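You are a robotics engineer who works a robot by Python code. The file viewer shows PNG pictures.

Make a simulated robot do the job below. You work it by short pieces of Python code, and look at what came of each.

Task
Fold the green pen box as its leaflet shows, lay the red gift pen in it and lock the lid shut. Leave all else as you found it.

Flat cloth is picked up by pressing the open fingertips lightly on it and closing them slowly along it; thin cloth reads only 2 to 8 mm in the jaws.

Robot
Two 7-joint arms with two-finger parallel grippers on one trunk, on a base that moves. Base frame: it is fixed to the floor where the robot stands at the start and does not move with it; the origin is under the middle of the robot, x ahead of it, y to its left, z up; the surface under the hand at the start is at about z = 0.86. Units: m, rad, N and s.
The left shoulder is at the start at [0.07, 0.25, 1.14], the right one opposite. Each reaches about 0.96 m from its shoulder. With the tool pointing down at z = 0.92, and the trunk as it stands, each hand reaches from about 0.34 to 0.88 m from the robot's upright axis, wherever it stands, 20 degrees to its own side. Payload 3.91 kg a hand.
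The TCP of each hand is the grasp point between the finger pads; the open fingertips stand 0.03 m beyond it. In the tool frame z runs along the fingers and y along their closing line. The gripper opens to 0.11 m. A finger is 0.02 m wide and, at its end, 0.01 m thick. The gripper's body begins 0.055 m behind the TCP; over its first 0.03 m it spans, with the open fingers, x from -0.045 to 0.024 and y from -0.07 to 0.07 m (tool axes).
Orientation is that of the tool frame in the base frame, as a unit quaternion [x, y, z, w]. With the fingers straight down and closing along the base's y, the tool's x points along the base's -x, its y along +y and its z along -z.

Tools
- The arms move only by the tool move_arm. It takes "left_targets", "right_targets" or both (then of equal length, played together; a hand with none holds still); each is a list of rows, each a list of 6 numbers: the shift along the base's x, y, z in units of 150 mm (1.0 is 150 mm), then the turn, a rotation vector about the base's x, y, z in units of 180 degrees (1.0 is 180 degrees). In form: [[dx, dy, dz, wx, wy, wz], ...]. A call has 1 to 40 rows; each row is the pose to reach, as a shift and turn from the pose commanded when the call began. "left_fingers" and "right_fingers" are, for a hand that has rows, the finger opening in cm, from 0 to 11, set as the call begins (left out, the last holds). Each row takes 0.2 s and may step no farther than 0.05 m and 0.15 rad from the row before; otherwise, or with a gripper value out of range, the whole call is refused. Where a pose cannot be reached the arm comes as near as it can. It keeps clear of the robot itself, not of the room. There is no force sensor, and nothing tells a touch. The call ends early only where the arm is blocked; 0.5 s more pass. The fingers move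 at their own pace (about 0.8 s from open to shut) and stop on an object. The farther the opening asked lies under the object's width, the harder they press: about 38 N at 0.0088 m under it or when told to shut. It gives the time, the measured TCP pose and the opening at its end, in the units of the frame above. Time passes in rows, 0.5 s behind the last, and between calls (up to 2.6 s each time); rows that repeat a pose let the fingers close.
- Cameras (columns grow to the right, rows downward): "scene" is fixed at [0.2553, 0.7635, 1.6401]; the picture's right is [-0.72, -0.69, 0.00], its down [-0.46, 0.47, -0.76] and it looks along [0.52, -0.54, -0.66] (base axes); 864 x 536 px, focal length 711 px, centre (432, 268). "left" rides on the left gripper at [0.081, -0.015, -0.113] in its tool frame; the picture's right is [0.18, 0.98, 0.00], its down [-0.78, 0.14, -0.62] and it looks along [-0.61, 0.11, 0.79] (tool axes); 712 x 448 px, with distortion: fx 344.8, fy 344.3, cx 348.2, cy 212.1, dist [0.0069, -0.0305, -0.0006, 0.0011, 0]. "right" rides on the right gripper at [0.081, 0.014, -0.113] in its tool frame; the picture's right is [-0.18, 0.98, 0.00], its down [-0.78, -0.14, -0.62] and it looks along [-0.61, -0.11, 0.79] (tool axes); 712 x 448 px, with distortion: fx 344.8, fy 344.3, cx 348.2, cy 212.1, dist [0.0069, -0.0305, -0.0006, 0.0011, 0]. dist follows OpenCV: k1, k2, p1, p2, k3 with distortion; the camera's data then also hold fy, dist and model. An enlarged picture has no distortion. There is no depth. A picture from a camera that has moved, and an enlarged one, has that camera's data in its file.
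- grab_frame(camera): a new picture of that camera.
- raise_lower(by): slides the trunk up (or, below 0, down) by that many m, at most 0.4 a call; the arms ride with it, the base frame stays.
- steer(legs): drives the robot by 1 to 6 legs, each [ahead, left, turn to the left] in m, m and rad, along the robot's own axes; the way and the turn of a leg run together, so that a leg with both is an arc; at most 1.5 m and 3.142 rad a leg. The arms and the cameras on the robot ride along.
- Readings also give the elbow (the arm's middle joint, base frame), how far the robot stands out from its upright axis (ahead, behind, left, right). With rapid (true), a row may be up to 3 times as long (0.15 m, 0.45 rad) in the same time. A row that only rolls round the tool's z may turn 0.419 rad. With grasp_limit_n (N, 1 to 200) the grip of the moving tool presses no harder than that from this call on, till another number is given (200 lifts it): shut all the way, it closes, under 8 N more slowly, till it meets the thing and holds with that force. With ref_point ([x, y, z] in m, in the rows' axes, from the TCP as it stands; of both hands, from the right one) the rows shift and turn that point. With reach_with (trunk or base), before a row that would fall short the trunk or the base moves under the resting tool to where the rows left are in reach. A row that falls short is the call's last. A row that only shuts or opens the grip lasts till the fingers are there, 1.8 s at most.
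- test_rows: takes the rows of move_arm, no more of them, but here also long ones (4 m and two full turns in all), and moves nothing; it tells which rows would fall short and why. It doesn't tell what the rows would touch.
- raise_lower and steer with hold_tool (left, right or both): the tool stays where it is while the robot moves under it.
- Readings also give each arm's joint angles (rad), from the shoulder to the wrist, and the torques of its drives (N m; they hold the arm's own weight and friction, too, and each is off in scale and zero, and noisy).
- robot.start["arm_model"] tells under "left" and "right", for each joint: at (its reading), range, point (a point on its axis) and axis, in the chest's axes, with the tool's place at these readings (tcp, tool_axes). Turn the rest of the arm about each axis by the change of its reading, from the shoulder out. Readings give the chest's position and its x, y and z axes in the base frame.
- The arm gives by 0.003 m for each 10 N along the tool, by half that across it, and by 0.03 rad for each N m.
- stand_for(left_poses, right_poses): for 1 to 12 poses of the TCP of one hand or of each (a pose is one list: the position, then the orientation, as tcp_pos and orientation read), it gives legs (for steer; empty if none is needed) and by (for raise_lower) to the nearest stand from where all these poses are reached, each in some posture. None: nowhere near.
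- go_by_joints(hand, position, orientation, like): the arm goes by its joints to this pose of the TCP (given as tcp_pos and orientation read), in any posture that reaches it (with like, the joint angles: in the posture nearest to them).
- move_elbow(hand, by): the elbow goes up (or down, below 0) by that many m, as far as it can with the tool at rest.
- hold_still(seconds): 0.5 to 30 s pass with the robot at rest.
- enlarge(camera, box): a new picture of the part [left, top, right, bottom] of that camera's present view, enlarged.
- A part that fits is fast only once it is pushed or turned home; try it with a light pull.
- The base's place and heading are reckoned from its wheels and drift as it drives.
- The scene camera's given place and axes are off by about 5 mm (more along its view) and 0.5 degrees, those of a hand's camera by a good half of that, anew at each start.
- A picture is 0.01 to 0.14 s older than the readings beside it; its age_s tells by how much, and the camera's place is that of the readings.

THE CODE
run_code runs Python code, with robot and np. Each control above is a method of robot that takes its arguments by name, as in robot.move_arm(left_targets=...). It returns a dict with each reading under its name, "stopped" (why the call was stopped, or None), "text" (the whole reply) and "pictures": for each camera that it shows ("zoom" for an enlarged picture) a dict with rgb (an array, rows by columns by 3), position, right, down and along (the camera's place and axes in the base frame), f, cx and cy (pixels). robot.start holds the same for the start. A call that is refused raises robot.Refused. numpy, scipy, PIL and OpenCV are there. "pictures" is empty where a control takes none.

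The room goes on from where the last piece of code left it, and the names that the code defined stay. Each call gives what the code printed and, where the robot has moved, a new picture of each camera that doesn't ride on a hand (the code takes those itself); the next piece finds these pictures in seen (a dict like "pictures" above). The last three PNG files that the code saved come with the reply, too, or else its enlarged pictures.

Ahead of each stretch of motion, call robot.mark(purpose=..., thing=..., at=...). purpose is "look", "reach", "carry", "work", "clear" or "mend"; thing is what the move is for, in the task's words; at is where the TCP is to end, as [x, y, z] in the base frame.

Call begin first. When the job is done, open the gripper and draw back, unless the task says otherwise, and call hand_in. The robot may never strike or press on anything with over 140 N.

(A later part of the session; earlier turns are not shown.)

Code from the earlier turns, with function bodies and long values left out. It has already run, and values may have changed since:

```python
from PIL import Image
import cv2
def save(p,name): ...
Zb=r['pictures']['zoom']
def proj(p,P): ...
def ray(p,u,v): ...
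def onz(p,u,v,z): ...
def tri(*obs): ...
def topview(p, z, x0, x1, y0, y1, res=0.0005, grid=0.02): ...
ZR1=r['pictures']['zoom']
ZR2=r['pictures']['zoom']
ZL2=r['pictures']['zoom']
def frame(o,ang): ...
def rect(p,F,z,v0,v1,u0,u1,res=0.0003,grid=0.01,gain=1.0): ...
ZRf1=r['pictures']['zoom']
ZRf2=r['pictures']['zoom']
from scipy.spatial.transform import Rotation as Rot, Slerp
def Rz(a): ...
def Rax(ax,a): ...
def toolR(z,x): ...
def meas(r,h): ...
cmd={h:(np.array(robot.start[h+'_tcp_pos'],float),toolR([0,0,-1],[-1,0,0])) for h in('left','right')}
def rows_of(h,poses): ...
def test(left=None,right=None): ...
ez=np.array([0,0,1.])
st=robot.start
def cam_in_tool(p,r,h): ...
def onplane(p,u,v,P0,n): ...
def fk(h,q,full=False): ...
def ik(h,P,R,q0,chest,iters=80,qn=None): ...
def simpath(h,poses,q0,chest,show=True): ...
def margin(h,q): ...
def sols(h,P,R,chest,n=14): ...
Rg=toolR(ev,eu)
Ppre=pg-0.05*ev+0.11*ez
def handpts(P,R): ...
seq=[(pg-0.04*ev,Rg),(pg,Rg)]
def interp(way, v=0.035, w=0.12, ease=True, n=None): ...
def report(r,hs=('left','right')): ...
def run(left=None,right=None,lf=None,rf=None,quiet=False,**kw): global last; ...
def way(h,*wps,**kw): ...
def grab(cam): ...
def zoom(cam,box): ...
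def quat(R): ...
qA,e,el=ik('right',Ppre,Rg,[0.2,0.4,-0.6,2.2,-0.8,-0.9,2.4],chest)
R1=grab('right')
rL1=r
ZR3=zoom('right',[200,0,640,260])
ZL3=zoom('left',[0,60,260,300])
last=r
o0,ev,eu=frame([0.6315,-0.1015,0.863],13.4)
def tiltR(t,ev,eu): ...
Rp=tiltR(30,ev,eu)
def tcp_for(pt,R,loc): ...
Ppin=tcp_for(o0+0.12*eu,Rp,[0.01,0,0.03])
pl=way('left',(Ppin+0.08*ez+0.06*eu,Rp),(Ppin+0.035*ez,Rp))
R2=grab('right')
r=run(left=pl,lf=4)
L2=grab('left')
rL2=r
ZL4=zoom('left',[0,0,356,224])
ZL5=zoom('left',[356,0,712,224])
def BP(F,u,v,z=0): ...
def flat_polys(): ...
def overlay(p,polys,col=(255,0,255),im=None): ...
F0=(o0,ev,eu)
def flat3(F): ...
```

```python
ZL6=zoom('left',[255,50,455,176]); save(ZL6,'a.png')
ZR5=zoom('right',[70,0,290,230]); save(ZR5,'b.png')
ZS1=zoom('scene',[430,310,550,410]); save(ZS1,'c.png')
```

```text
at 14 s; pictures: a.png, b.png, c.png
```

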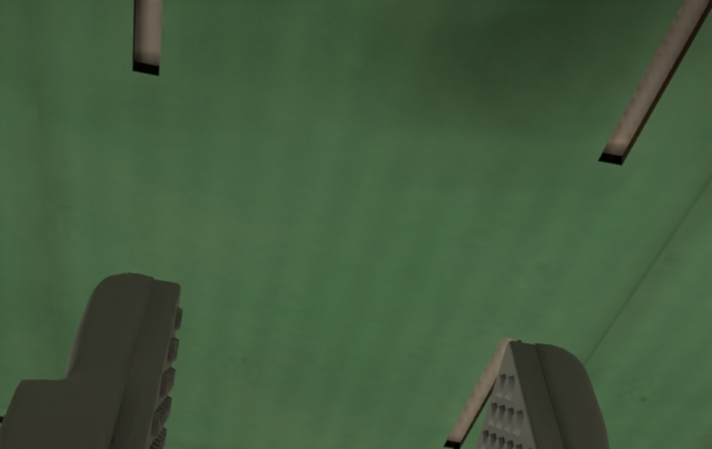

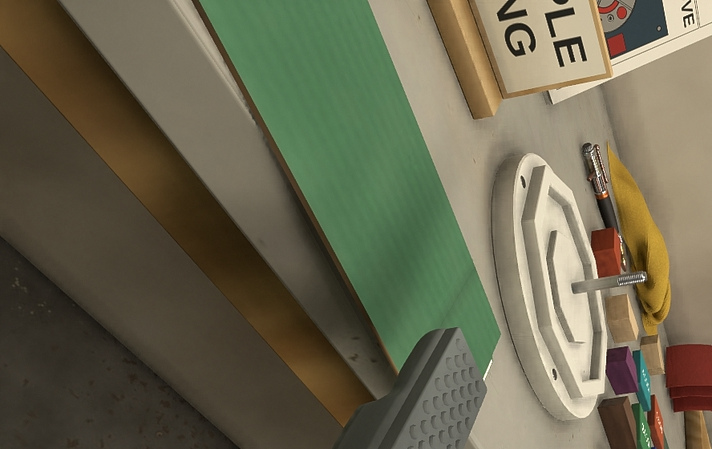

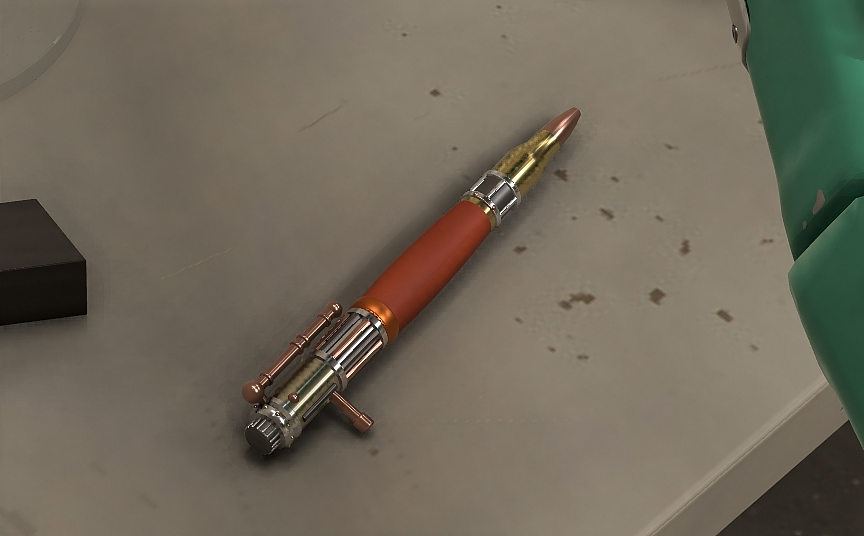

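```python
from scipy.optimize import least_squares
CAL={k:np.zeros(6) for k in('left','right','scene')}
def corr(p,name,c=None):
    c=CAL[name] if c is None else c
    B=np.stack([p['right'],p['down'],p['along']],1).astype(float)
    U,_,Vt=np.linalg.svd(B);B=U@Vt
    q=dict(p); q['position']=np.asarray(p['position'])+B@c[:3]
    B2=B@Rot.from_rotvec(c[3:]).as_matrix()
    q['right'],q['down'],q['along']=B2.T
    return q
OBS=[]
def add(p,name,lst):
    for (u,v),m in lst: OBS.append((p,name,(u,v),m))
add(ZR1,'right',[((567,235),(184,50)),((171,165),(19,32.5)),((168,173),(19,36.5)),((284,172),(63,32.5)),((282,181),(63,36.5)),((407,180),(112,32.5)),((405,188),(112,36.5)),((519,186),(156,32.5)),((515,195),(156,36.5)),((105,395),(3.5,137)),((568,179),(173,29)),((577,179),(177.5,29))])
add(ZR2,'right',[((112,175),(-250,48)),((596,207),(-38,50))])
add(ZR3,'right',[((349,134),(19,-36.5)),((346,141),(19,-32.5)),((432,139),(63,-36.5)),((430,146),(63,-32.5)),((522,145),(112,-36.5)),((519,152),(112,-32.5)),((603,150),(156,-36.5)),((600,156),(156,-32.5)),((669,123),(184,-50)),((582,293),(184,50)),((282,385),(3.5,137)),((399,258),(63,32.5)),((326,259),(19,36.5)),((240,97),(-38,-50)),((229,272),(-38,50))])
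add(R1,'right',[((85,35),(-250,-48)),((123,145),(-250,48))])
add(ZR5,'right',[((500,333),(-250,48))])
add(ZL2,'left',[((147,263),(184,50)),((117,79),(184,-50)),((143,372),(172,137)),((97,116),(173,-29)),((124,222),(177.5,29))])
add(ZL3,'left',[((189,237),(184,50)),((172,97),(184,-50)),((182,323),(172,137))])
add(ZL6,'left',[((133,71),(112,-36.5)),((159,75),(112,-32.5)),((599,161),(112,32.5)),((621,165),(112,36.5)),((444,446),(19,32.5))])
add(ZL5,'left',[((675,114),(172,137)),((255,407),(3.5,137)),((209,80),(156,36.5))])
add(ZL4,'left',[((339,310),(3.5,-137)),((598,3),(156,-36.5))])
add(Zb,'scene',[((275,101),(3.5,137)),((686,39),(-250,48)),((813,121),(-250,-48)),((627,379),(3.5,-137)),((386,510),(172,-137)),((249,411),(184,-50)),((431,156),(-38,50)),((560,252),(-38,-50))])
FING=[(ZRf1,'right',st,(166,69),(1,1)),(ZRf1,'right',st,(162,163),(-1,1)),(ZRf2,'right',st,(459,66),(1,-1)),(ZRf2,'right',st,(494,146),(-1,-1)),
      (ZL6,'left',rL2,(181,283),(1,-1)),(ZL6,'left',rL2,(510,342),(1,1)),(ZL3,'left',rL1,(541,113),(1,-1)),(ZL3,'left',rL1,(543,188),(-1,-1))]
def resid(x,pr=False):
    C={'left':x[0:6],'right':x[6:12],'scene':x[12:18]}
    F=frame(x[18:21],x[21]); sc=x[22]; out=[]
    for p,n,uv,m in OBS:
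        q=corr(p,n,C[n]); P=BP(F,m[0]*sc,m[1]*sc); d=np.linalg.norm(P-q['position'])
        e=(proj(q,P)-uv)*d/p['f']; out+=list(e/(0.0006+0.001*d))
        if pr: print(n,m,(e*1000).round(1))
    for p,n,r,uv,(sx,sy) in FING:
        q=corr(p,n,C[n]); t,R=meas(r,n)
        P=t+R@np.array([sx*x[23],sy*(r[n+'_gripper_width']/2+x[24]),x[25]])
        e=(proj(q,P)-uv)*0.17/p['f']; out+=list(e/0.0004)
        if pr: print('f',n,sx,sy,(e*1000).round(1))
    for n in('left','right'): out+=list(C[n][:3]/0.003)+list(C[n][3:]/0.005)
    out+=list(C['scene'][:3]/0.007)+list(C['scene'][3:]/0.009)
    out+=[(sc-1)/0.02,(x[23]-0.0097)/0.0005,(x[24]-0.001)/0.001,(x[25]-0.0297)/0.0005]
    return np.array(out)
x0=np.r_[np.zeros(18),o0,13.4,1,0.01,0.001,0.03]
s=least_squares(resid,x0,x_scale='jac'); print(s.x,s.cost); resid(s.x,True)
print(np.sqrt(np.diag(np.linalg.inv(s.jac.T@s.jac))))
```

```text
[-0.0001  0.0032  0.0015 -0.0025  0.0062 -0.0078 -0.0017  0.0003  0.0026  0.0061 -0.0003 -0.0002  0.0016  0.0001  0.0033 -0.0079 -0.0039  0.0023
  0.633  -0.1032  0.8615 13.6492  0.9951  0.0099  0.0008  0.0295] 38.732231842392544
right (184, 50) [ 0.9 -0.1]
right (19, 32.5) [-0.2 -0.2]
right (19, 36.5) [0.4 0.9]
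right (63, 32.5) [ 0.1 -0.2]
right (63, 36.5) [-0.2  0.5]
right (112, 32.5) [ 1.  -0.3]
right (112, 36.5) [0.3 0.9]
right (156, 32.5) [0.5 0.2]
right (156, 36.5) [0.3 0.8]
right (3.5, 137) [-0.2  0.3]
right (173, 29) [-0.5  0.4]
right (177.5, 29) [0.6 0.7]
right (-250, 48) [ 1.  -0.3]
right (-38, 50) [0.6 0.7]
right (19, -36.5) [-1. -1.]
right (19, -32.5) [-0.  -0.5]
right (63, -36.5) [-1.  -0.9]
right (63, -32.5) [-1.  -0.4]
right (112, -36.5) [-0.1 -1.1]
right (112, -32.5) [-0.  -0.6]
right (156, -36.5) [ 0.  -1.1]
right (156, -32.5) [-0.3  0. ]
right (184, -50) [-0.7  1.4]
right (184, 50) [ 0.2 -0.5]
right (3.5, 137) [-0.4 -0.4]
right (63, 32.5) [-0.1 -0.9]
right (19, 36.5) [-0.5 -0.3]
right (-38, -50) [0.1 0.1]
right (-38, 50) [0.5 0.8]
right (-250, -48) [-0.1  0.2]
right (-250, 48) [-0.4 -0.9]
right (-250, 48) [-0.5 -0. ]
left (184, 50) [-0.5 -0.4]
left (184, -50) [-1.4  2. ]
left (172, 137) [1.4 0.1]
left (173, -29) [-0.7 -0.6]
left (177.5, 29) [2.1 2.1]
left (184, 50) [ 0. -1.]
left (184, -50) [-1.8  0. ]
left (172, 137) [ 0.7 -0.1]
left (112, -36.5) [-0.3 -0.3]
left (112, -32.5) [-0. -0.]
left (112, 32.5) [-0.5  0. ]
left (112, 36.5) [0.1 0.2]
left (19, 32.5) [-0.8  0.2]
left (172, 137) [0.5 0.5]
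left (3.5, 137) [-1.3  0.9]
left (156, 36.5) [0.7 0.1]
left (3.5, -137) [ 0.7 -1.2]
left (156, -36.5) [-0.6 -0.1]
scene (3.5, 137) [0.7 0.2]
scene (-250, 48) [-0.8  0.8]
scene (-250, -48) [-0.2  0.4]
scene (3.5, -137) [ 1.  -1.1]
scene (172, -137) [-0.1  0.2]
scene (184, -50) [-0.1 -0.5]
scene (-38, 50) [-0.3 -0.3]
scene (-38, -50) [-0.2  0.5]
f right 1 1 [ 0.  -0.3]
f right -1 1 [-0.1  0.2]
f right 1 -1 [-0.2 -0.1]
f right -1 -1 [0.3 0.6]
f left 1 -1 [0.  0.3]
f left 1 1 [0.2 0.2]
f left 1 -1 [0.1 0. ]
f left -1 -1 [ 0.1 -1.1]
[0.0004 0.0005 0.0006 0.0023 0.0017 0.0012 0.0004 0.0005 0.0006 0.0022 0.0018 0.0015 0.0045 0.0049 0.0052 0.0044 0.0039 0.0044 0.0003 0.0004 0.0005
 0.084  0.0018 0.0002 0.0002 0.0005]
at 14 s; pictures: none, as the robot has not moved
```

```python
CAL={'left':s.x[0:6].copy(),'right':s.x[6:12].copy(),'scene':s.x[12:18].copy()}
F0=frame(s.x[18:21],s.x[21]); o0,ev,eu=F0; ZT=o0[2]
_grab=grab;_zoom=zoom
def grab(cam): return corr(_grab(cam),cam)
def zoom(cam,box): return corr(_zoom(cam,box),cam)
Rp=tiltR(30,ev,eu)
Ppin=tcp_for(o0+0.12*eu,Rp,[0.01,0,0.0295])
robot.mark(purpose='work',thing='floor of the green pen box',at=[float(x) for x in Ppin])
r=run(left=way('left',(Ppin+0.008*ez,Rp),v=0.015)+[(Ppin+0.003*ez,Rp),(Ppin-0.0005*ez,Rp),(Ppin-0.003*ez,Rp)])
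L3=grab('left'); Image.fromarray(overlay(L3,flat3(F0))).save('a.png')
```

```text
left tcp [0.6618 0.0199 0.8927] err mm [-0.9  0.6  3.6] rot [-0.004 -0.001  0.004] w 0.0407 
   q [1.271, 0.237, -1.164, 0.983, 1.62, -1.447, -1.148] tq [26.48, 0.05, 5.3, 3.09, -0.49, 0.39, 0.11] elb [0.3797, 0.3267, 1.0284]
stopped: None t 14.9 chest [-0.0651, -0.0007, 1.1377]
at 15 s; pictures: scene, a.png
```

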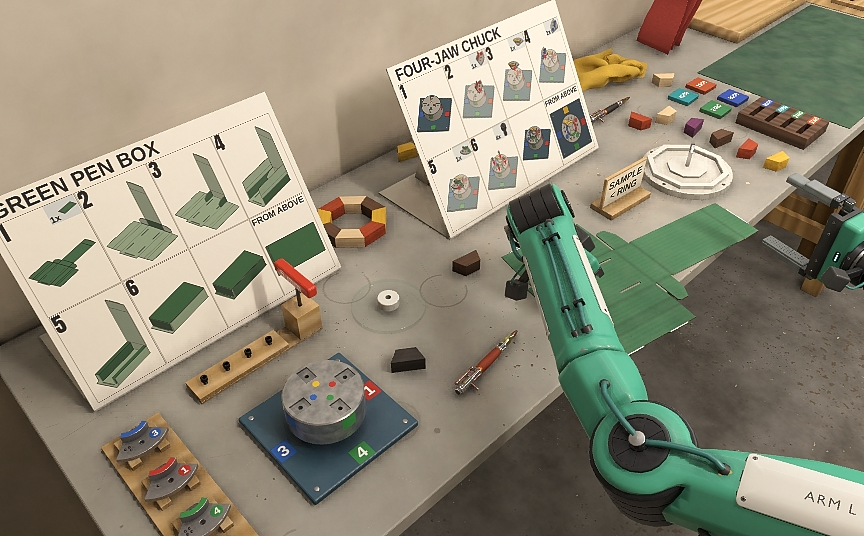

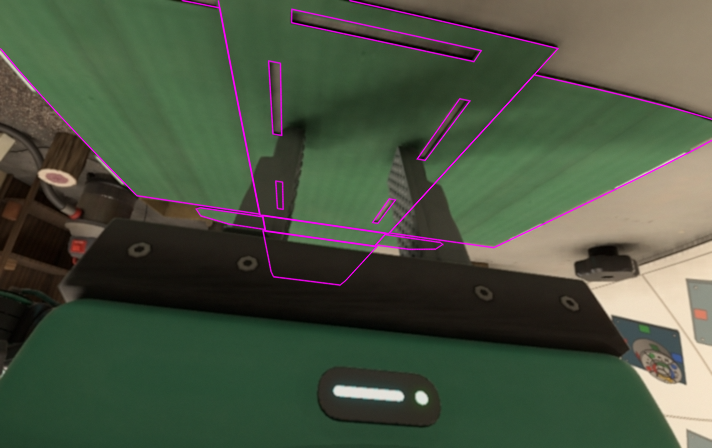

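```python
dd=np.array([-0.024,-0.008,0])
o1=o0+dd
Rg=toolR(ev,eu); pg=o1-0.17*eu-0.060*ev-0.001*ez
robot.mark(purpose='work',thing='green pen box',at=[float(x) for x in cmd['left'][0]+dd])
pl=way('left',(cmd['left'][0]+dd,Rp),n=7)
pr=way('right',(pg-0.045*ev+0.05*ez,Rg),(pg-0.04*ev,Rg),n=7)
r=run(left=pl,right=pr,rf=3.5)
L3=grab('left'); R3=grab('right'); F1=(o1,ev,eu)
Image.fromarray(overlay(L3,flat3(F1))).save('a.png');Image.fromarray(overlay(R3,flat3(F1))).save('b.png')
```

```text
left tcp [0.6383 0.0131 0.8926] err mm [-0.4  1.8  3.5] rot [-0.002 -0.005  0.006] w 0.0404 
   q [1.244, 0.278, -1.166, 1.11, 1.604, -1.428, -1.066] tq [24.57, -0.07, 4.39, 3.88, -0.17, -0.32, 0.21] elb [0.3732, 0.344, 1.0218]
right tcp [ 0.4734 -0.2526  0.8607] err mm [1.7 0.2 0.2] rot [0.001 0.001 0.001] w 0.0354 
   q [1.059, 0.881, -1.88, 2.157, 2.48, 1.693, 0.358] tq [15.06, 3.26, 6.0, 4.91, -0.93, 0.0, 0.22] elb [0.2297, -0.5481, 1.0038]
stopped: None t 17.3 chest [-0.0649, -0.0012, 1.1397]
at 17 s; pictures: scene, a.png, b.png
```

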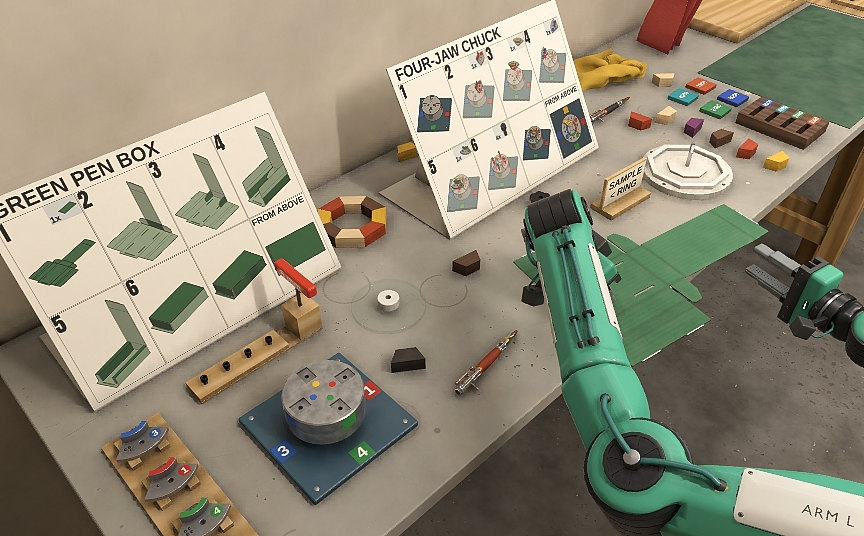

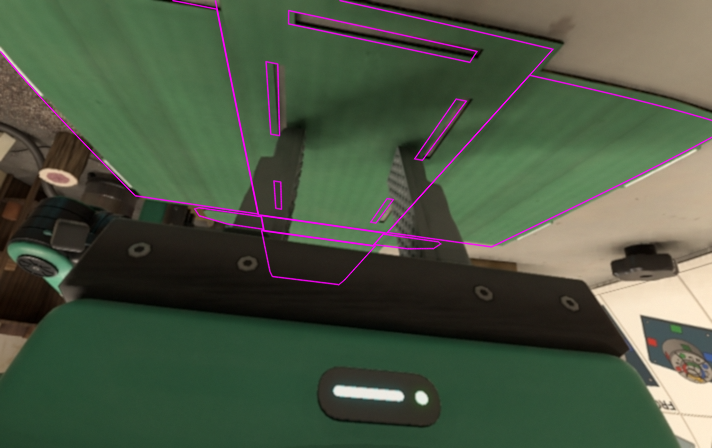

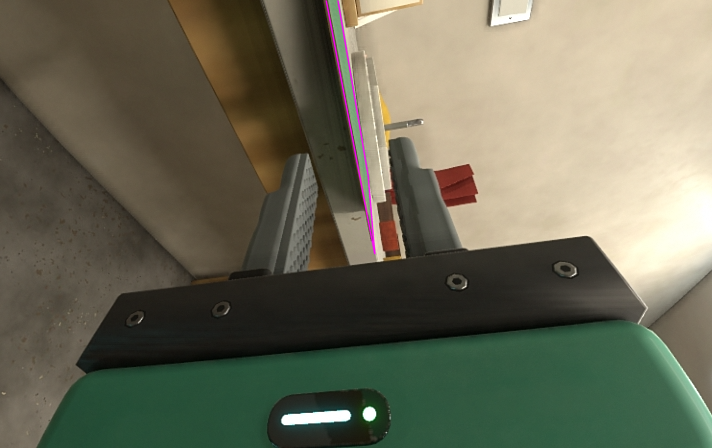

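```python
ZS2=zoom('scene',[590,190,790,375]); Image.fromarray(overlay(ZS2,flat3(F1))).save('a.png')
ZL7=zoom('left',[230,0,590,226]); Image.fromarray(overlay(ZL7,flat3(F1))).save('b.png')
ZR6=zoom('right',[250,60,450,260]); Image.fromarray(overlay(ZR6,flat3(F1))).save('c.png')
```

```text
at 17 s; pictures: a.png, b.png, c.png
```

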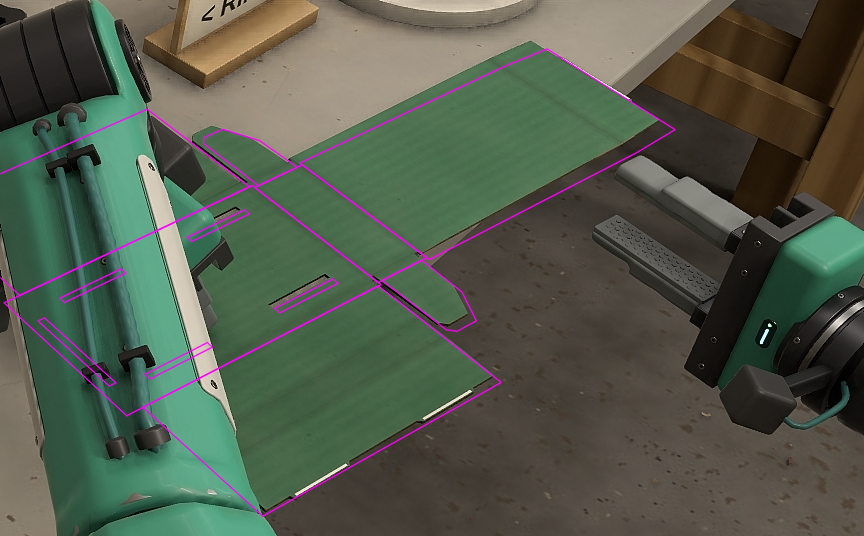

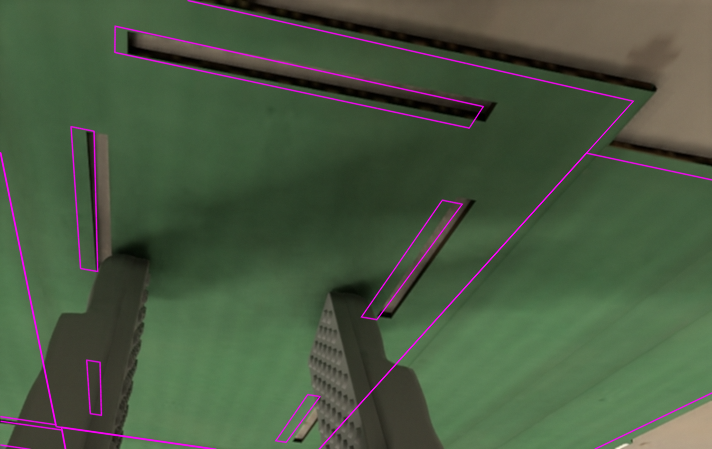

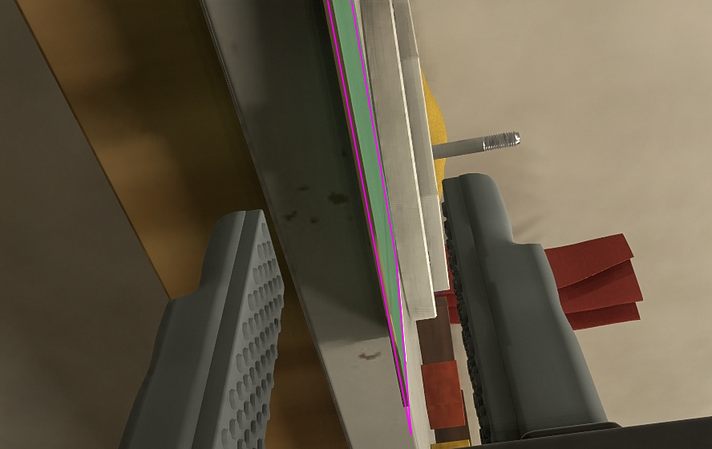

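```python
def fitF(obs,F,freez=False,pr=True):
    a0=np.degrees(np.arctan2(F[2][0],F[2][1]))
    def f(x):
        G=frame([x[0],x[1],x[3] if freez else F[0][2]],x[2]); out=[]
        for p,uv,m in obs:
            P=BP(G,*m); d=np.linalg.norm(P-p['position']); out+=list((proj(p,P)-uv)*d/p['f']/(0.0005+0.001*d))
        return np.array(out)
    s=least_squares(f,[F[0][0],F[0][1],a0,F[0][2]],x_scale=[.001,.001,.1,.001])
    x=s.x
    if pr: print('fit',x,'res',s.fun.round(1))
    return frame([x[0],x[1],x[3] if freez else F[0][2]],x[2])
obs=[(ZS2,(532,41),(-249,48)),(ZS2,(658,120),(-249,-48)),(ZS2,(291,159),(-38,50)),(ZS2,(418,254),(-38,-50)),(ZS2,(492,377),(3.5,-137)),(ZS2,(260,510),(171,-137)),
(ZL7,(654,91),(183.5,50.3)),(ZL7,(127,55),(172.5,-29)),(ZL7,(486,122),(172.5,29)),(ZL7,(391,317),(111.5,36)),(ZL7,(474,201),(155.5,36)),(ZL7,(293,441),(19,32))]
F1=fitF(obs,F1); o1,ev,eu=F1
Rg=toolR(ev,eu); pg=o1-0.17*eu-0.060*ev-0.0012*ez
print(pg, 'tip',pg+0.03*ev)
robot.mark(purpose='reach',thing='lid of the green pen box',at=[float(x) for x in pg])
r=run(right=way('right',(pg,Rg),v=0.015))
r=run(right=[(pg,Rg)],rf=0)
R3=grab('right'); save(R3,'a.png')
```

```text
fit [ 0.6149 -0.1111 12.4615  0.8615] res [-1.1  0.3 -0.1  0.2 -1.  -0.3  0.5 -0.4  0.5 -0.7  1.3  0.   0.5  0.7  0.4 -0.6 -0.   0.3 -0.3  0.2  0.7 -0.4 -1.9 -0.4]
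[ 0.5196 -0.2641  0.8603] tip [ 0.5489 -0.2706  0.8603]
right tcp [ 0.5204 -0.2643  0.8597] err mm [ 0.8 -0.2 -0.6] rot [0.001 0.001 0.   ] w 0.0354 
   q [1.101, 0.885, -1.852, 2.053, 2.527, 1.557, 0.396] tq [16.07, 3.56, 6.22, 4.24, -1.1, -0.04, 0.26] elb [0.2369, -0.5474, 1.0135]
stopped: None t 18.6 chest [-0.0652, -0.001, 1.1405]
right tcp [ 0.5206 -0.2637  0.8604] err mm [1.  0.4 0.1] rot [0.001 0.001 0.   ] w 0.0009 
   q [1.101, 0.885, -1.85, 2.053, 2.527, 1.557, 0.394] tq [15.28, 2.1, 5.8, 3.76, -0.82, -0.16, 0.26] elb [0.2369, -0.5474, 1.0135]
stopped: None t 19.4 chest [-0.0651, -0.0004, 1.1399]
at 19 s; pictures: scene, a.png
```

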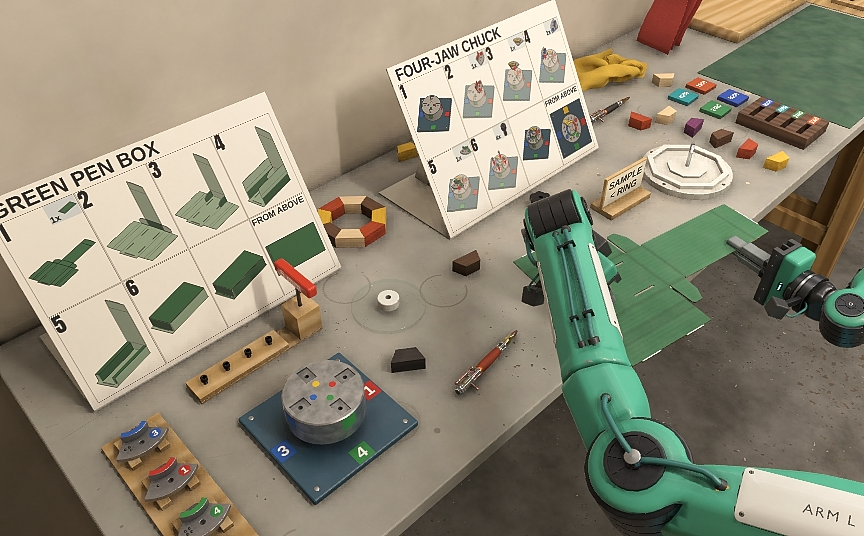

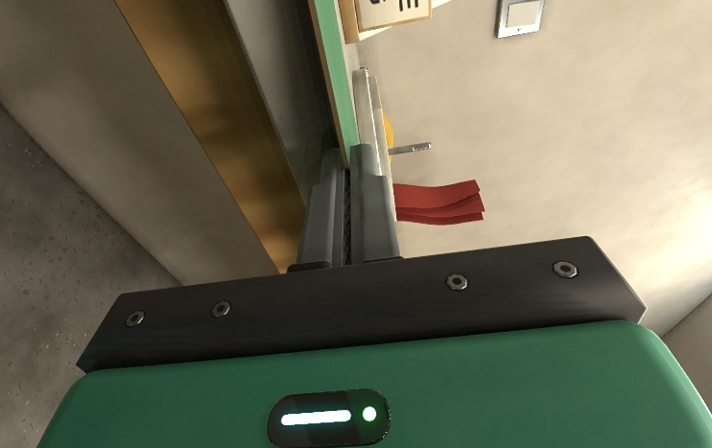

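```python
axb=o1-0.0003*ez
pg0,Rg0=cmd['right']
def lidpose(a):
    Q=Rax(ev,-a); return (axb+Q@(pg0-axb),Q@Rg0)
def ease(a0,a1,step):
    n=max(2,int(np.ceil(abs(a1-a0)/step*1.22))); s=np.arange(1,n+1)/n; a=0.18
    s=np.where(s<a,s*s/(2*a),np.where(s>1-a,1-a-(1-s)**2/(2*a),s-a/2))/(1-a)
    return a0+(a1-a0)*s
robot.mark(purpose='work',thing='back wall and lid of the green pen box',at=[float(x) for x in lidpose(105)[0]])
r=run(right=[lidpose(a) for a in ease(0,105,6)]); report(r,['left'])
R3=grab('right'); save(R3,'a.png'); L3=grab('left'); Image.fromarray(overlay(L3,flat3(F1))).save('b.png')
save(zoom('scene',[540,90,800,370]),'c.png')
```

```text
right tcp [ 0.5654 -0.0538  1.0262] err mm [-0.2  2.2  0.5] rot [-0.004  0.001 -0.003] w 0.0009 
   q [1.107, 0.377, -1.384, 1.977, 2.71, 1.742, -2.007] tq [24.2, -2.67, 8.69, 4.48, -1.34, -0.63, 0.25] elb [0.3399, -0.3794, 0.9758]
stopped: None t 24.2 chest [-0.066, 0.0004, 1.1387]
left tcp [0.6383 0.0132 0.8926] err mm [-0.4  1.9  3.5] rot [-0.003 -0.002  0.004] w 0.0402 
   q [1.244, 0.276, -1.166, 1.108, 1.604, -1.429, -1.068] tq [25.41, 0.59, 4.33, 3.48, -0.33, -0.19, 0.22] elb [0.3748, 0.3395, 1.0239]
stopped: None t 24.2 chest [-0.066, 0.0004, 1.1387]
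at 24 s; pictures: scene, a.png, b.png, c.png
```

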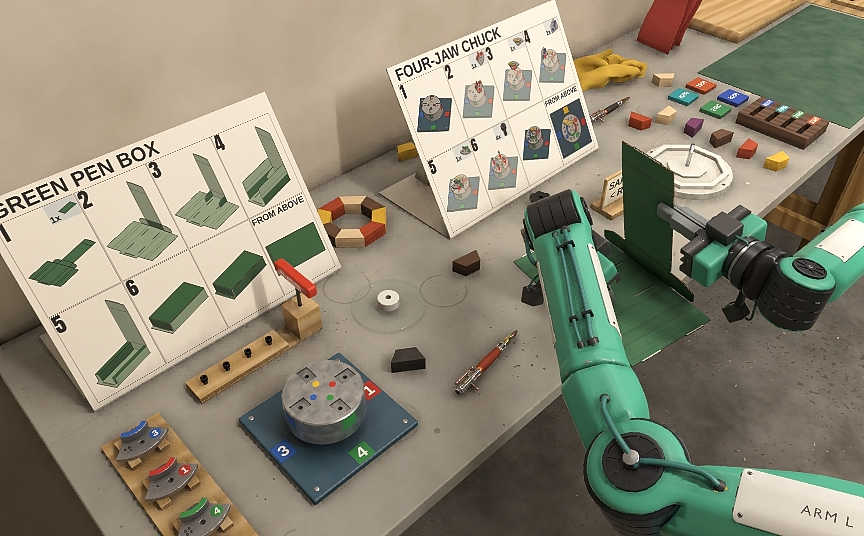

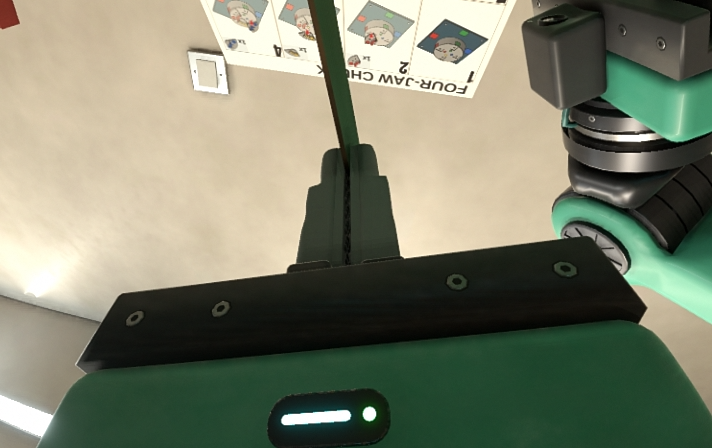

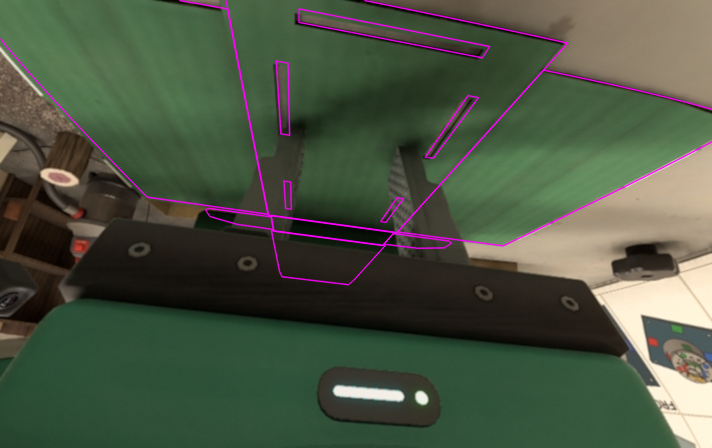

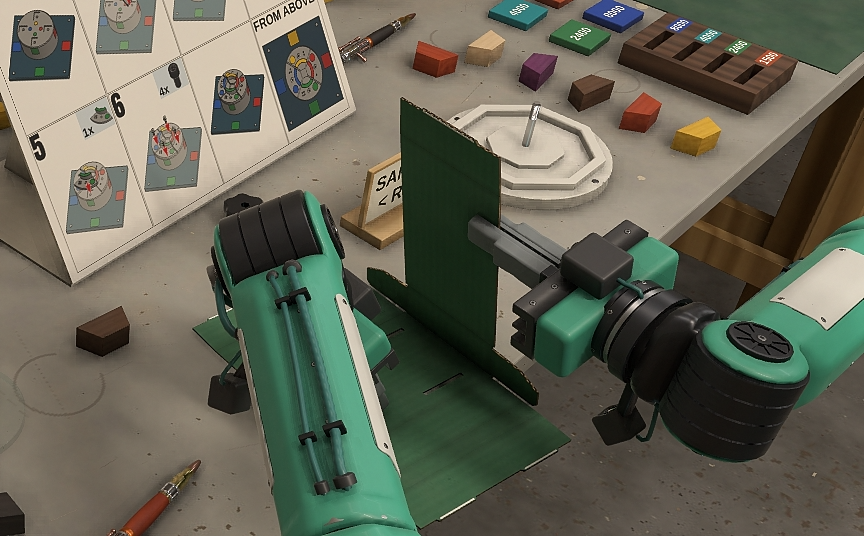

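```python
robot.mark(purpose='work',thing='back wall and lid of the green pen box',at=[float(x) for x in lidpose(90)[0]])
r=run(right=[lidpose(a) for a in ease(105,90,4)],rf=3.0)
R3=grab('right'); save(R3,'a.png')
ZS3=zoom('scene',[590,110,750,330]); save(ZS3,'b.png')
```

```text
right tcp [ 0.556  -0.0977  1.0312] err mm [-0.1  1.3 -0. ] rot [ 0.     0.    -0.001] w 0.0297 
   q [0.899, 0.433, -1.147, 2.073, 2.613, 1.625, -1.923] tq [19.95, -0.9, 6.99, 4.48, -1.02, -0.6, 0.29] elb [0.2969, -0.3998, 0.9137]
stopped: None t 25.7 chest [-0.0662, 0.0004, 1.139]
at 26 s; pictures: scene, a.png, b.png
```

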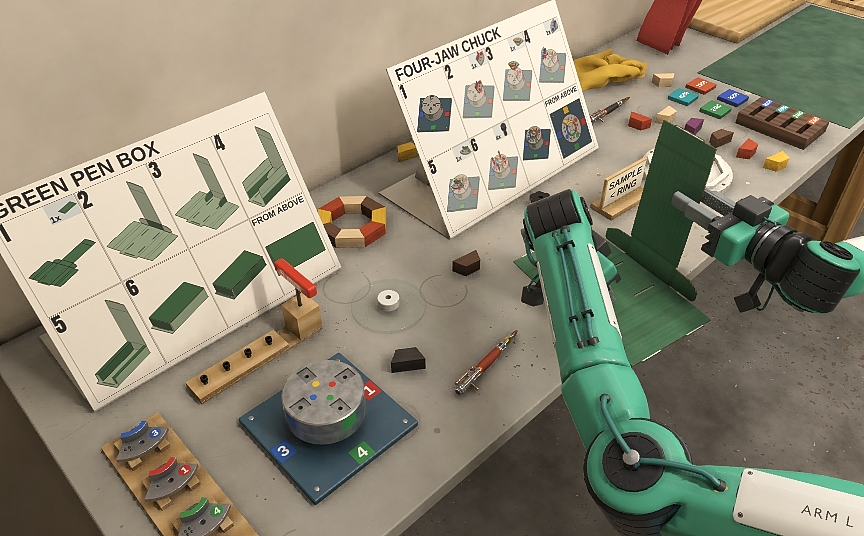

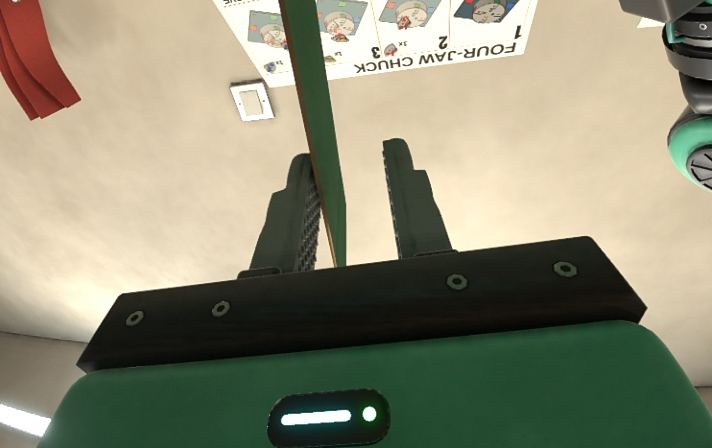

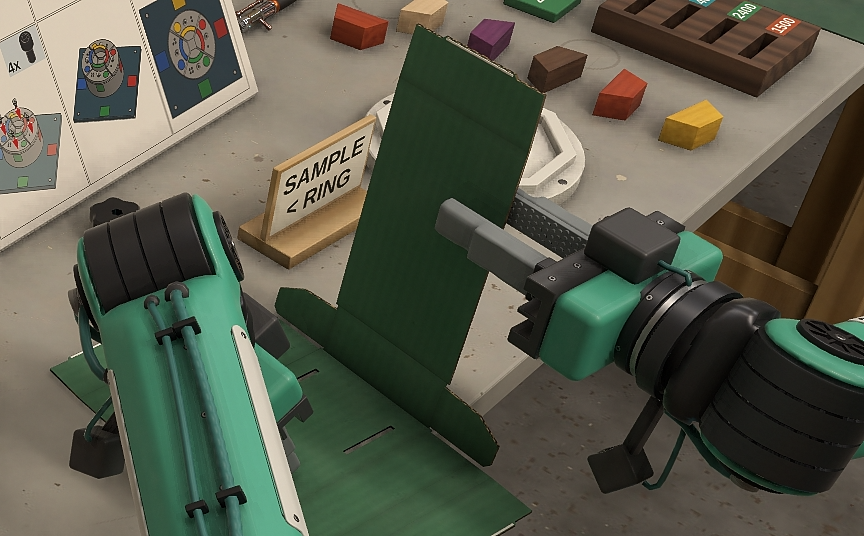

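```python
# hinged model; flat coords (u,v) in mm -> box coords (u,v,z)
G=dict(W=50.2,a=36.3,b=16.3,c=34.0,tab=2.5,Hb=37.8,Ll=174.6,Lf=37.0,We=47.8)
ST=dict(b=0,l=0,f=0,eP=0,eM=0,P1=0,P2=0,P3=0,M1=0,M2=0,M3=0)
def chain(d,lens,angs):
    x=z=0;ph=0
    for L,a in zip(lens,angs):
        ph+=np.radians(a); t=min(d,L); x+=t*np.cos(ph); z+=t*np.sin(ph); d-=t
        if d<=1e-9: break
    return x,z,ph
def fold(u,v,S):
    sg='P' if v>0 else 'M'; s=np.sign(v)
    if u>=0:
        if abs(v)<=G['W']+0.2: return np.array([u,v,0.])
        x,z,_=chain(abs(v)-G['W'],[G['a'],G['b'],99],[S[sg+'1'],S[sg+'2'],S[sg+'3']])
        return np.array([u,s*(G['W']+x),z])
    x,z,ph=chain(-u,[G['Hb'],G['Ll'],99],[S['b'],S['l'],S['f']])
    if -u<G['Hb']-1 and abs(v)>G['We']:
        e=np.radians(S['e'+sg]); d=abs(v)-G['We']; n=d*np.sin(e)
        return np.array([-x+n*np.sin(ph),s*(G['We']+d*np.cos(e)),z+n*np.cos(ph)])
    return np.array([-x,v,z])
def W3(F,S,u,v): return BP(F,*fold(u,v,S))
def polys():
    W=G['W'];H=G['Hb'];e=H+G['Ll'];f=e+G['Lf']
    P=[[(0,-W),(183.3,-W),(183.3,W),(0,W)],[(172.5,-29),(176.7,-29),(176.7,29),(172.5,29)],[(0,-47.8),(-H,-47.8),(-H,47.8),(0,47.8)],[(-H,-W),(-e,-W),(-e,W),(-H,W)],[(-e,-W),(-f,-48),(-f,-28),(-f-2.5,-26),(-f-2.5,26),(-f,28),(-f,48),(-e,W)]]
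    for s in(1,-1):
        v1=W+G['a'];v2=v1+G['b'];v3=v2+G['c'];vt=v3+G['tab']
        P+=[[(2,W*s),(172.3,W*s),(172.3,v1*s),(2,v1*s)],[(2,v1*s),(172.3,v1*s),(172.3,v2*s),(2,v2*s)],
            [(2,v2*s),(172.3,v2*s),(171,v3*s),(154,v3*s),(152,vt*s),(115,vt*s),(113,v3*s),(61,v3*s),(59,vt*s),(22,vt*s),(20,v3*s),(3.5,v3*s)]]
        for a,b in((19,62.7),(111.5,155.3)): P+=[[(a,32*s),(b,32*s),(b,36.2*s),(a,36.2*s)]]
        P+=[[(-2.5,47.8*s),(-2.5,94*s),(-6.5,98*s),(-21.5,98*s),(-32.5,78*s),(-34,47.8*s)]]
    return P
def ov(p,F,S,name=None):
    im=overlay(p,[[W3(F,S,*q) for q in P] for P in polys()])
    if name: Image.fromarray(im).save(name)
    return im
def fitS(obs,F,S,free,lines=(),pose=False,pr=True,prior=None):
    a0=np.degrees(np.arctan2(F[2][0],F[2][1]))
    def un(x):
        S2=dict(S); S2.update(zip(free,x[3:]))
        return (frame([x[0],x[1],F[0][2]],x[2]) if pose else F),S2
    def f(x):
        G_,S2=un(x); out=[]
        for p,uv,m in obs:
            P=W3(G_,S2,*m); d=np.linalg.norm(P-p['position']); out+=list((proj(p,P)-uv)*d/p['f']/(0.0005+0.001*d))
        for p,uv,m1,m2 in lines:
            A=W3(G_,S2,*m1);B=W3(G_,S2,*m2); o_,d_=ray(p,*uv); n=np.cross(B-A,d_); n/=np.linalg.norm(n)
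            out.append((A-o_)@n/(0.0005+0.001*np.linalg.norm(A-o_)))
        out+=[(x[0]-F[0][0])/0.05,(x[1]-F[0][1])/0.05,(x[2]-a0)/30]+[(x[3+i]-S[k])/((prior or {}).get(k,100)) for i,k in enumerate(free)]
        return np.array(out)
    s=least_squares(f,[F[0][0],F[0][1],a0]+[S[k] for k in free],x_scale=[.001,.001,.1]+[1]*len(free))
    sd=np.sqrt(np.diag(np.linalg.inv(s.jac.T@s.jac)))
    if pr: print('pose',s.x[:3],{k:(round(a,1),round(b,1)) for k,a,b in zip(free,s.x[3:],sd[3:])},'\nres',s.fun[:-3-len(free)].round(1))
    return un(s.x)
S=dict(ST,b=85)
obs=[(ZS3,(417,24),(-249.4,48)),(ZS3,(546,95),(-249.4,-48)),(ZS3,(336,305),(-37.8,50)),(ZS3,(449,384),(-37.8,-50)),(ZS3,(304,291),(-32.5,78)),(ZS3,(481,411),(-32.5,-78))]
lines=[(R3,(283,0),(-40,-50),(-210,-50)),(R3,(311,140),(-40,-50),(-210,-50)),(R3,(326,210),(-40,-50),(-210,-50))]
_,S=fitS(obs,F1,S,['b','l','f'],lines)
ov(ZS3,F1,S,'a.png');ov(R3,F1,S,'b.png');0
```

```text
pose [ 0.6149 -0.1111 12.4615] {'b': (np.float64(82.3), np.float64(1.3)), 'l': (np.float64(4.8), np.float64(1.8)), 'f': (np.float64(-3.6), np.float64(2.9))} 
res [ 0.  -0.6 -0.4 -0.6 -0.2 -1.  -0.3 -0.2  0.  -1.3 -0.6  1.3 -0.4  0.2  0.1]
at 26 s; pictures: a.png, b.png
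```

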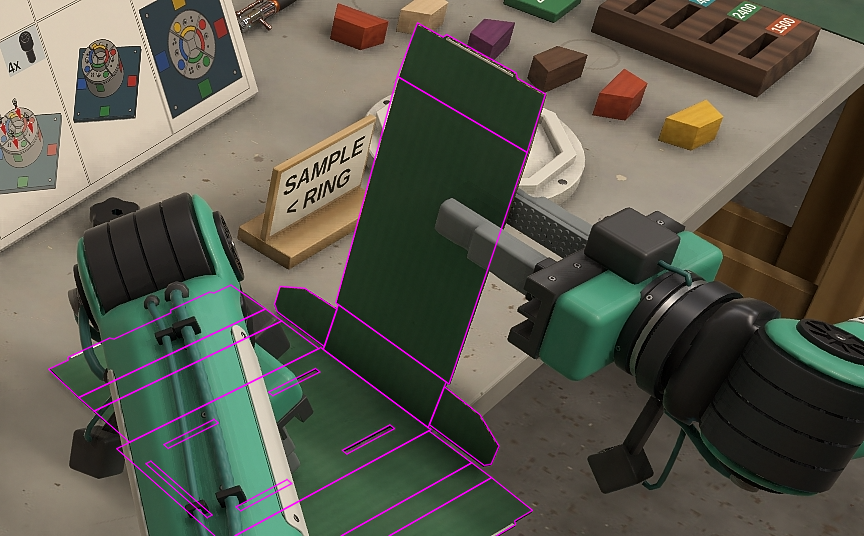

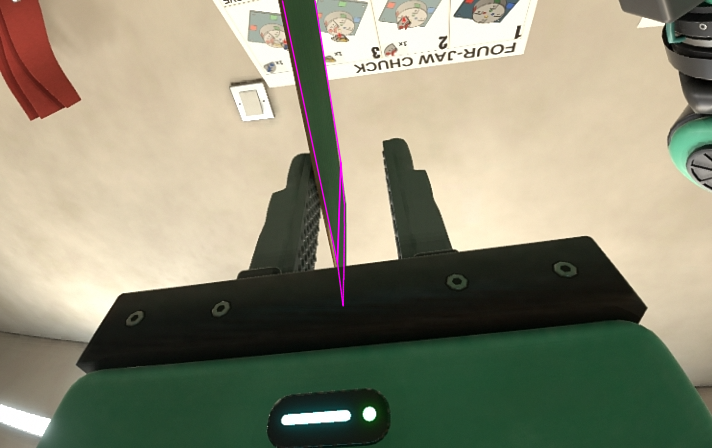

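```python
robot.mark(purpose='work',thing='back wall and lid of the green pen box',at=[float(x) for x in lidpose(90)[0]])
r=run(right=[lidpose(90)],rf=0,quiet=True)
r=run(right=[lidpose(a) for a in ease(90,120,6)])
R4=grab('right'); save(R4,'c.png')
r=run(right=[lidpose(a) for a in ease(120,90,6)],rf=3.0)
R3=grab('right'); ZS3=zoom('scene',[590,110,750,330]); S=dict(ST,b=90)
ov(ZS3,F1,S,'a.png');ov(R3,F1,S,'b.png');0
```

```text
right tcp [ 0.5747 -0.0144  1.0094] err mm [0.2 1.5 0.5] rot [-0.006  0.002 -0.   ] w 0.0005 
   q [0.939, 0.237, -1.241, 1.866, 2.55, 1.655, -2.396] tq [21.92, -3.37, 6.2, 6.61, -0.98, -0.6, 0.24] elb [0.3193, -0.325, 0.9147]
stopped: None t 27.9 chest [-0.0652, 0.0007, 1.1399]
right tcp [ 0.5562 -0.0979  1.0319] err mm [0.1 1.1 0.7] rot [ 0.002  0.001 -0.002] w 0.0299 
   q [0.799, 0.384, -1.037, 2.072, 2.55, 1.573, -2.018] tq [19.1, -1.57, 6.75, 5.08, -1.07, -0.6, 0.26] elb [0.2799, -0.3806, 0.8817]
stopped: None t 29.7 chest [-0.0664, 0.0004, 1.139]
at 30 s; pictures: scene, c.png, a.png, b.png
```

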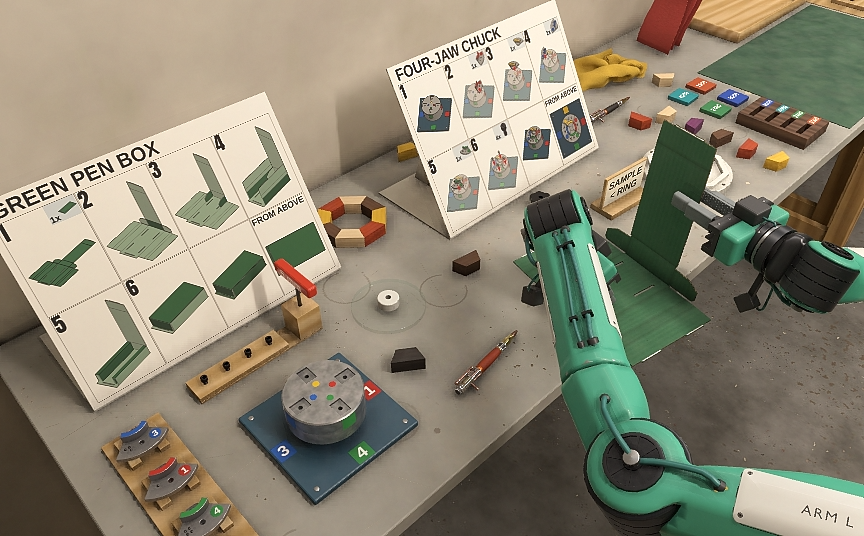

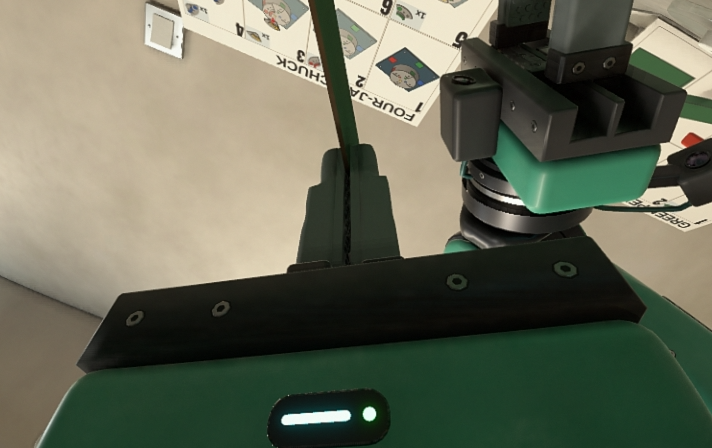

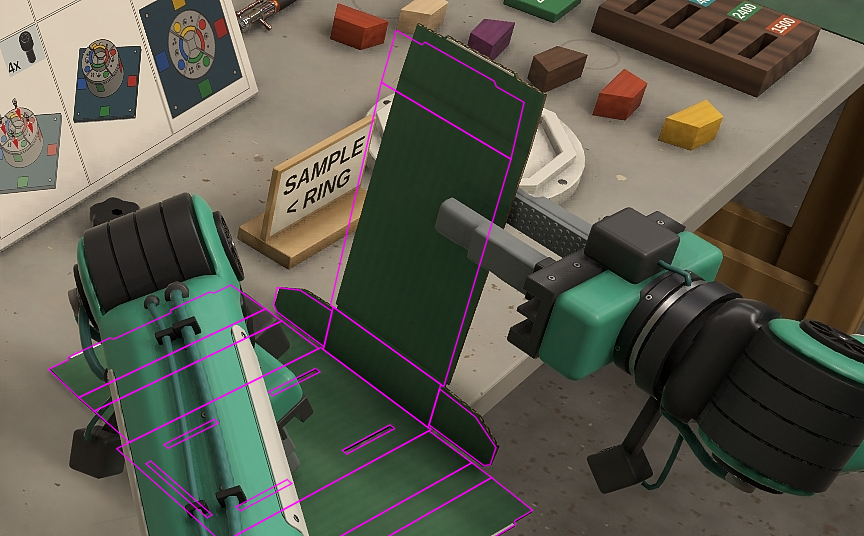

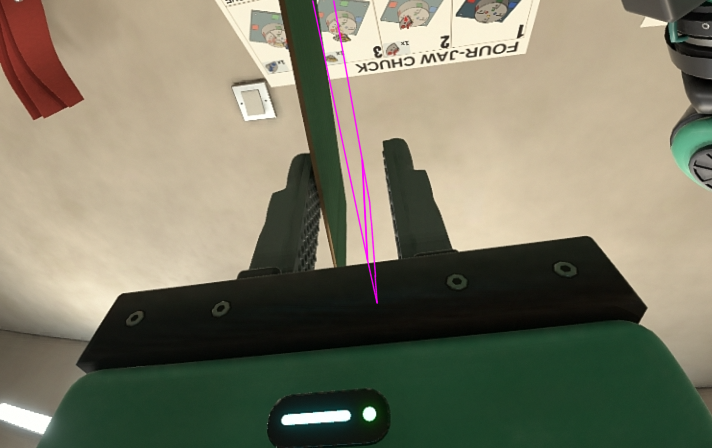

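```python
save(ZS3,'a.png'); save(R3,'b.png')
ZS4=zoom('scene',[600,215,710,310]); save(ZS4,'c.png')
```

```text
at 30 s; pictures: a.png, b.png, c.png
```

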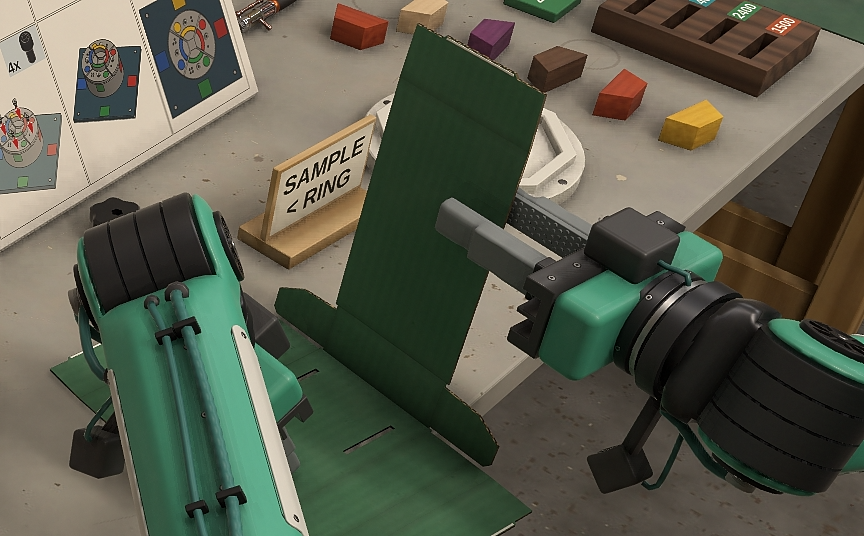

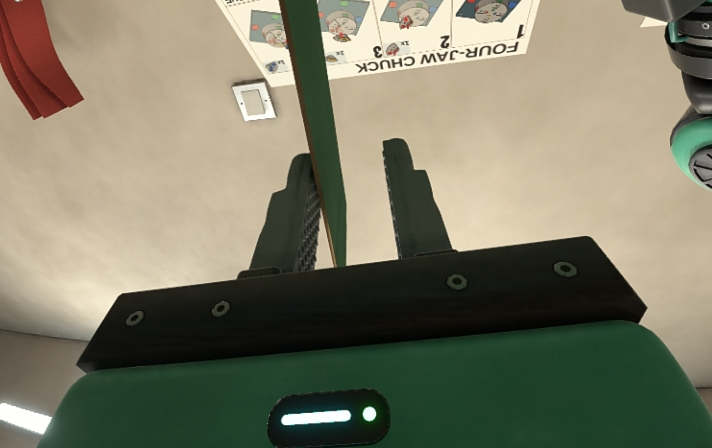

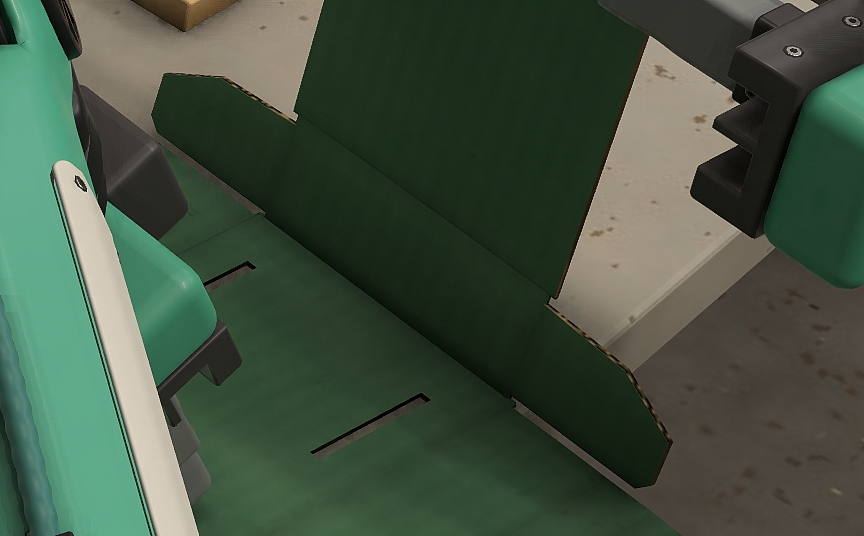

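```python
robot.mark(purpose='work',thing='back wall and lid of the green pen box',at=[float(x) for x in lidpose(84)[0]])
r=run(right=[lidpose(a) for a in (89,87,85,84)],rf=8.0)
R3=grab('right'); ZS3=zoom('scene',[590,110,790,330]); save(ZS3,'a.png'); save(R3,'b.png')
```

```text
right tcp [ 0.5524 -0.1141  1.0307] err mm [0.1 2.3 0.5] rot [-0.002  0.005 -0.004] w 0.0794 
   q [0.761, 0.41, -0.995, 2.103, 2.552, 1.548, -1.936] tq [18.93, 0.0, 6.61, 6.09, -0.99, -0.66, 0.28] elb [0.2628, -0.3973, 0.8768]
stopped: None t 30.8 chest [-0.0665, 0.0004, 1.139]
at 31 s; pictures: scene, a.png, b.png
```

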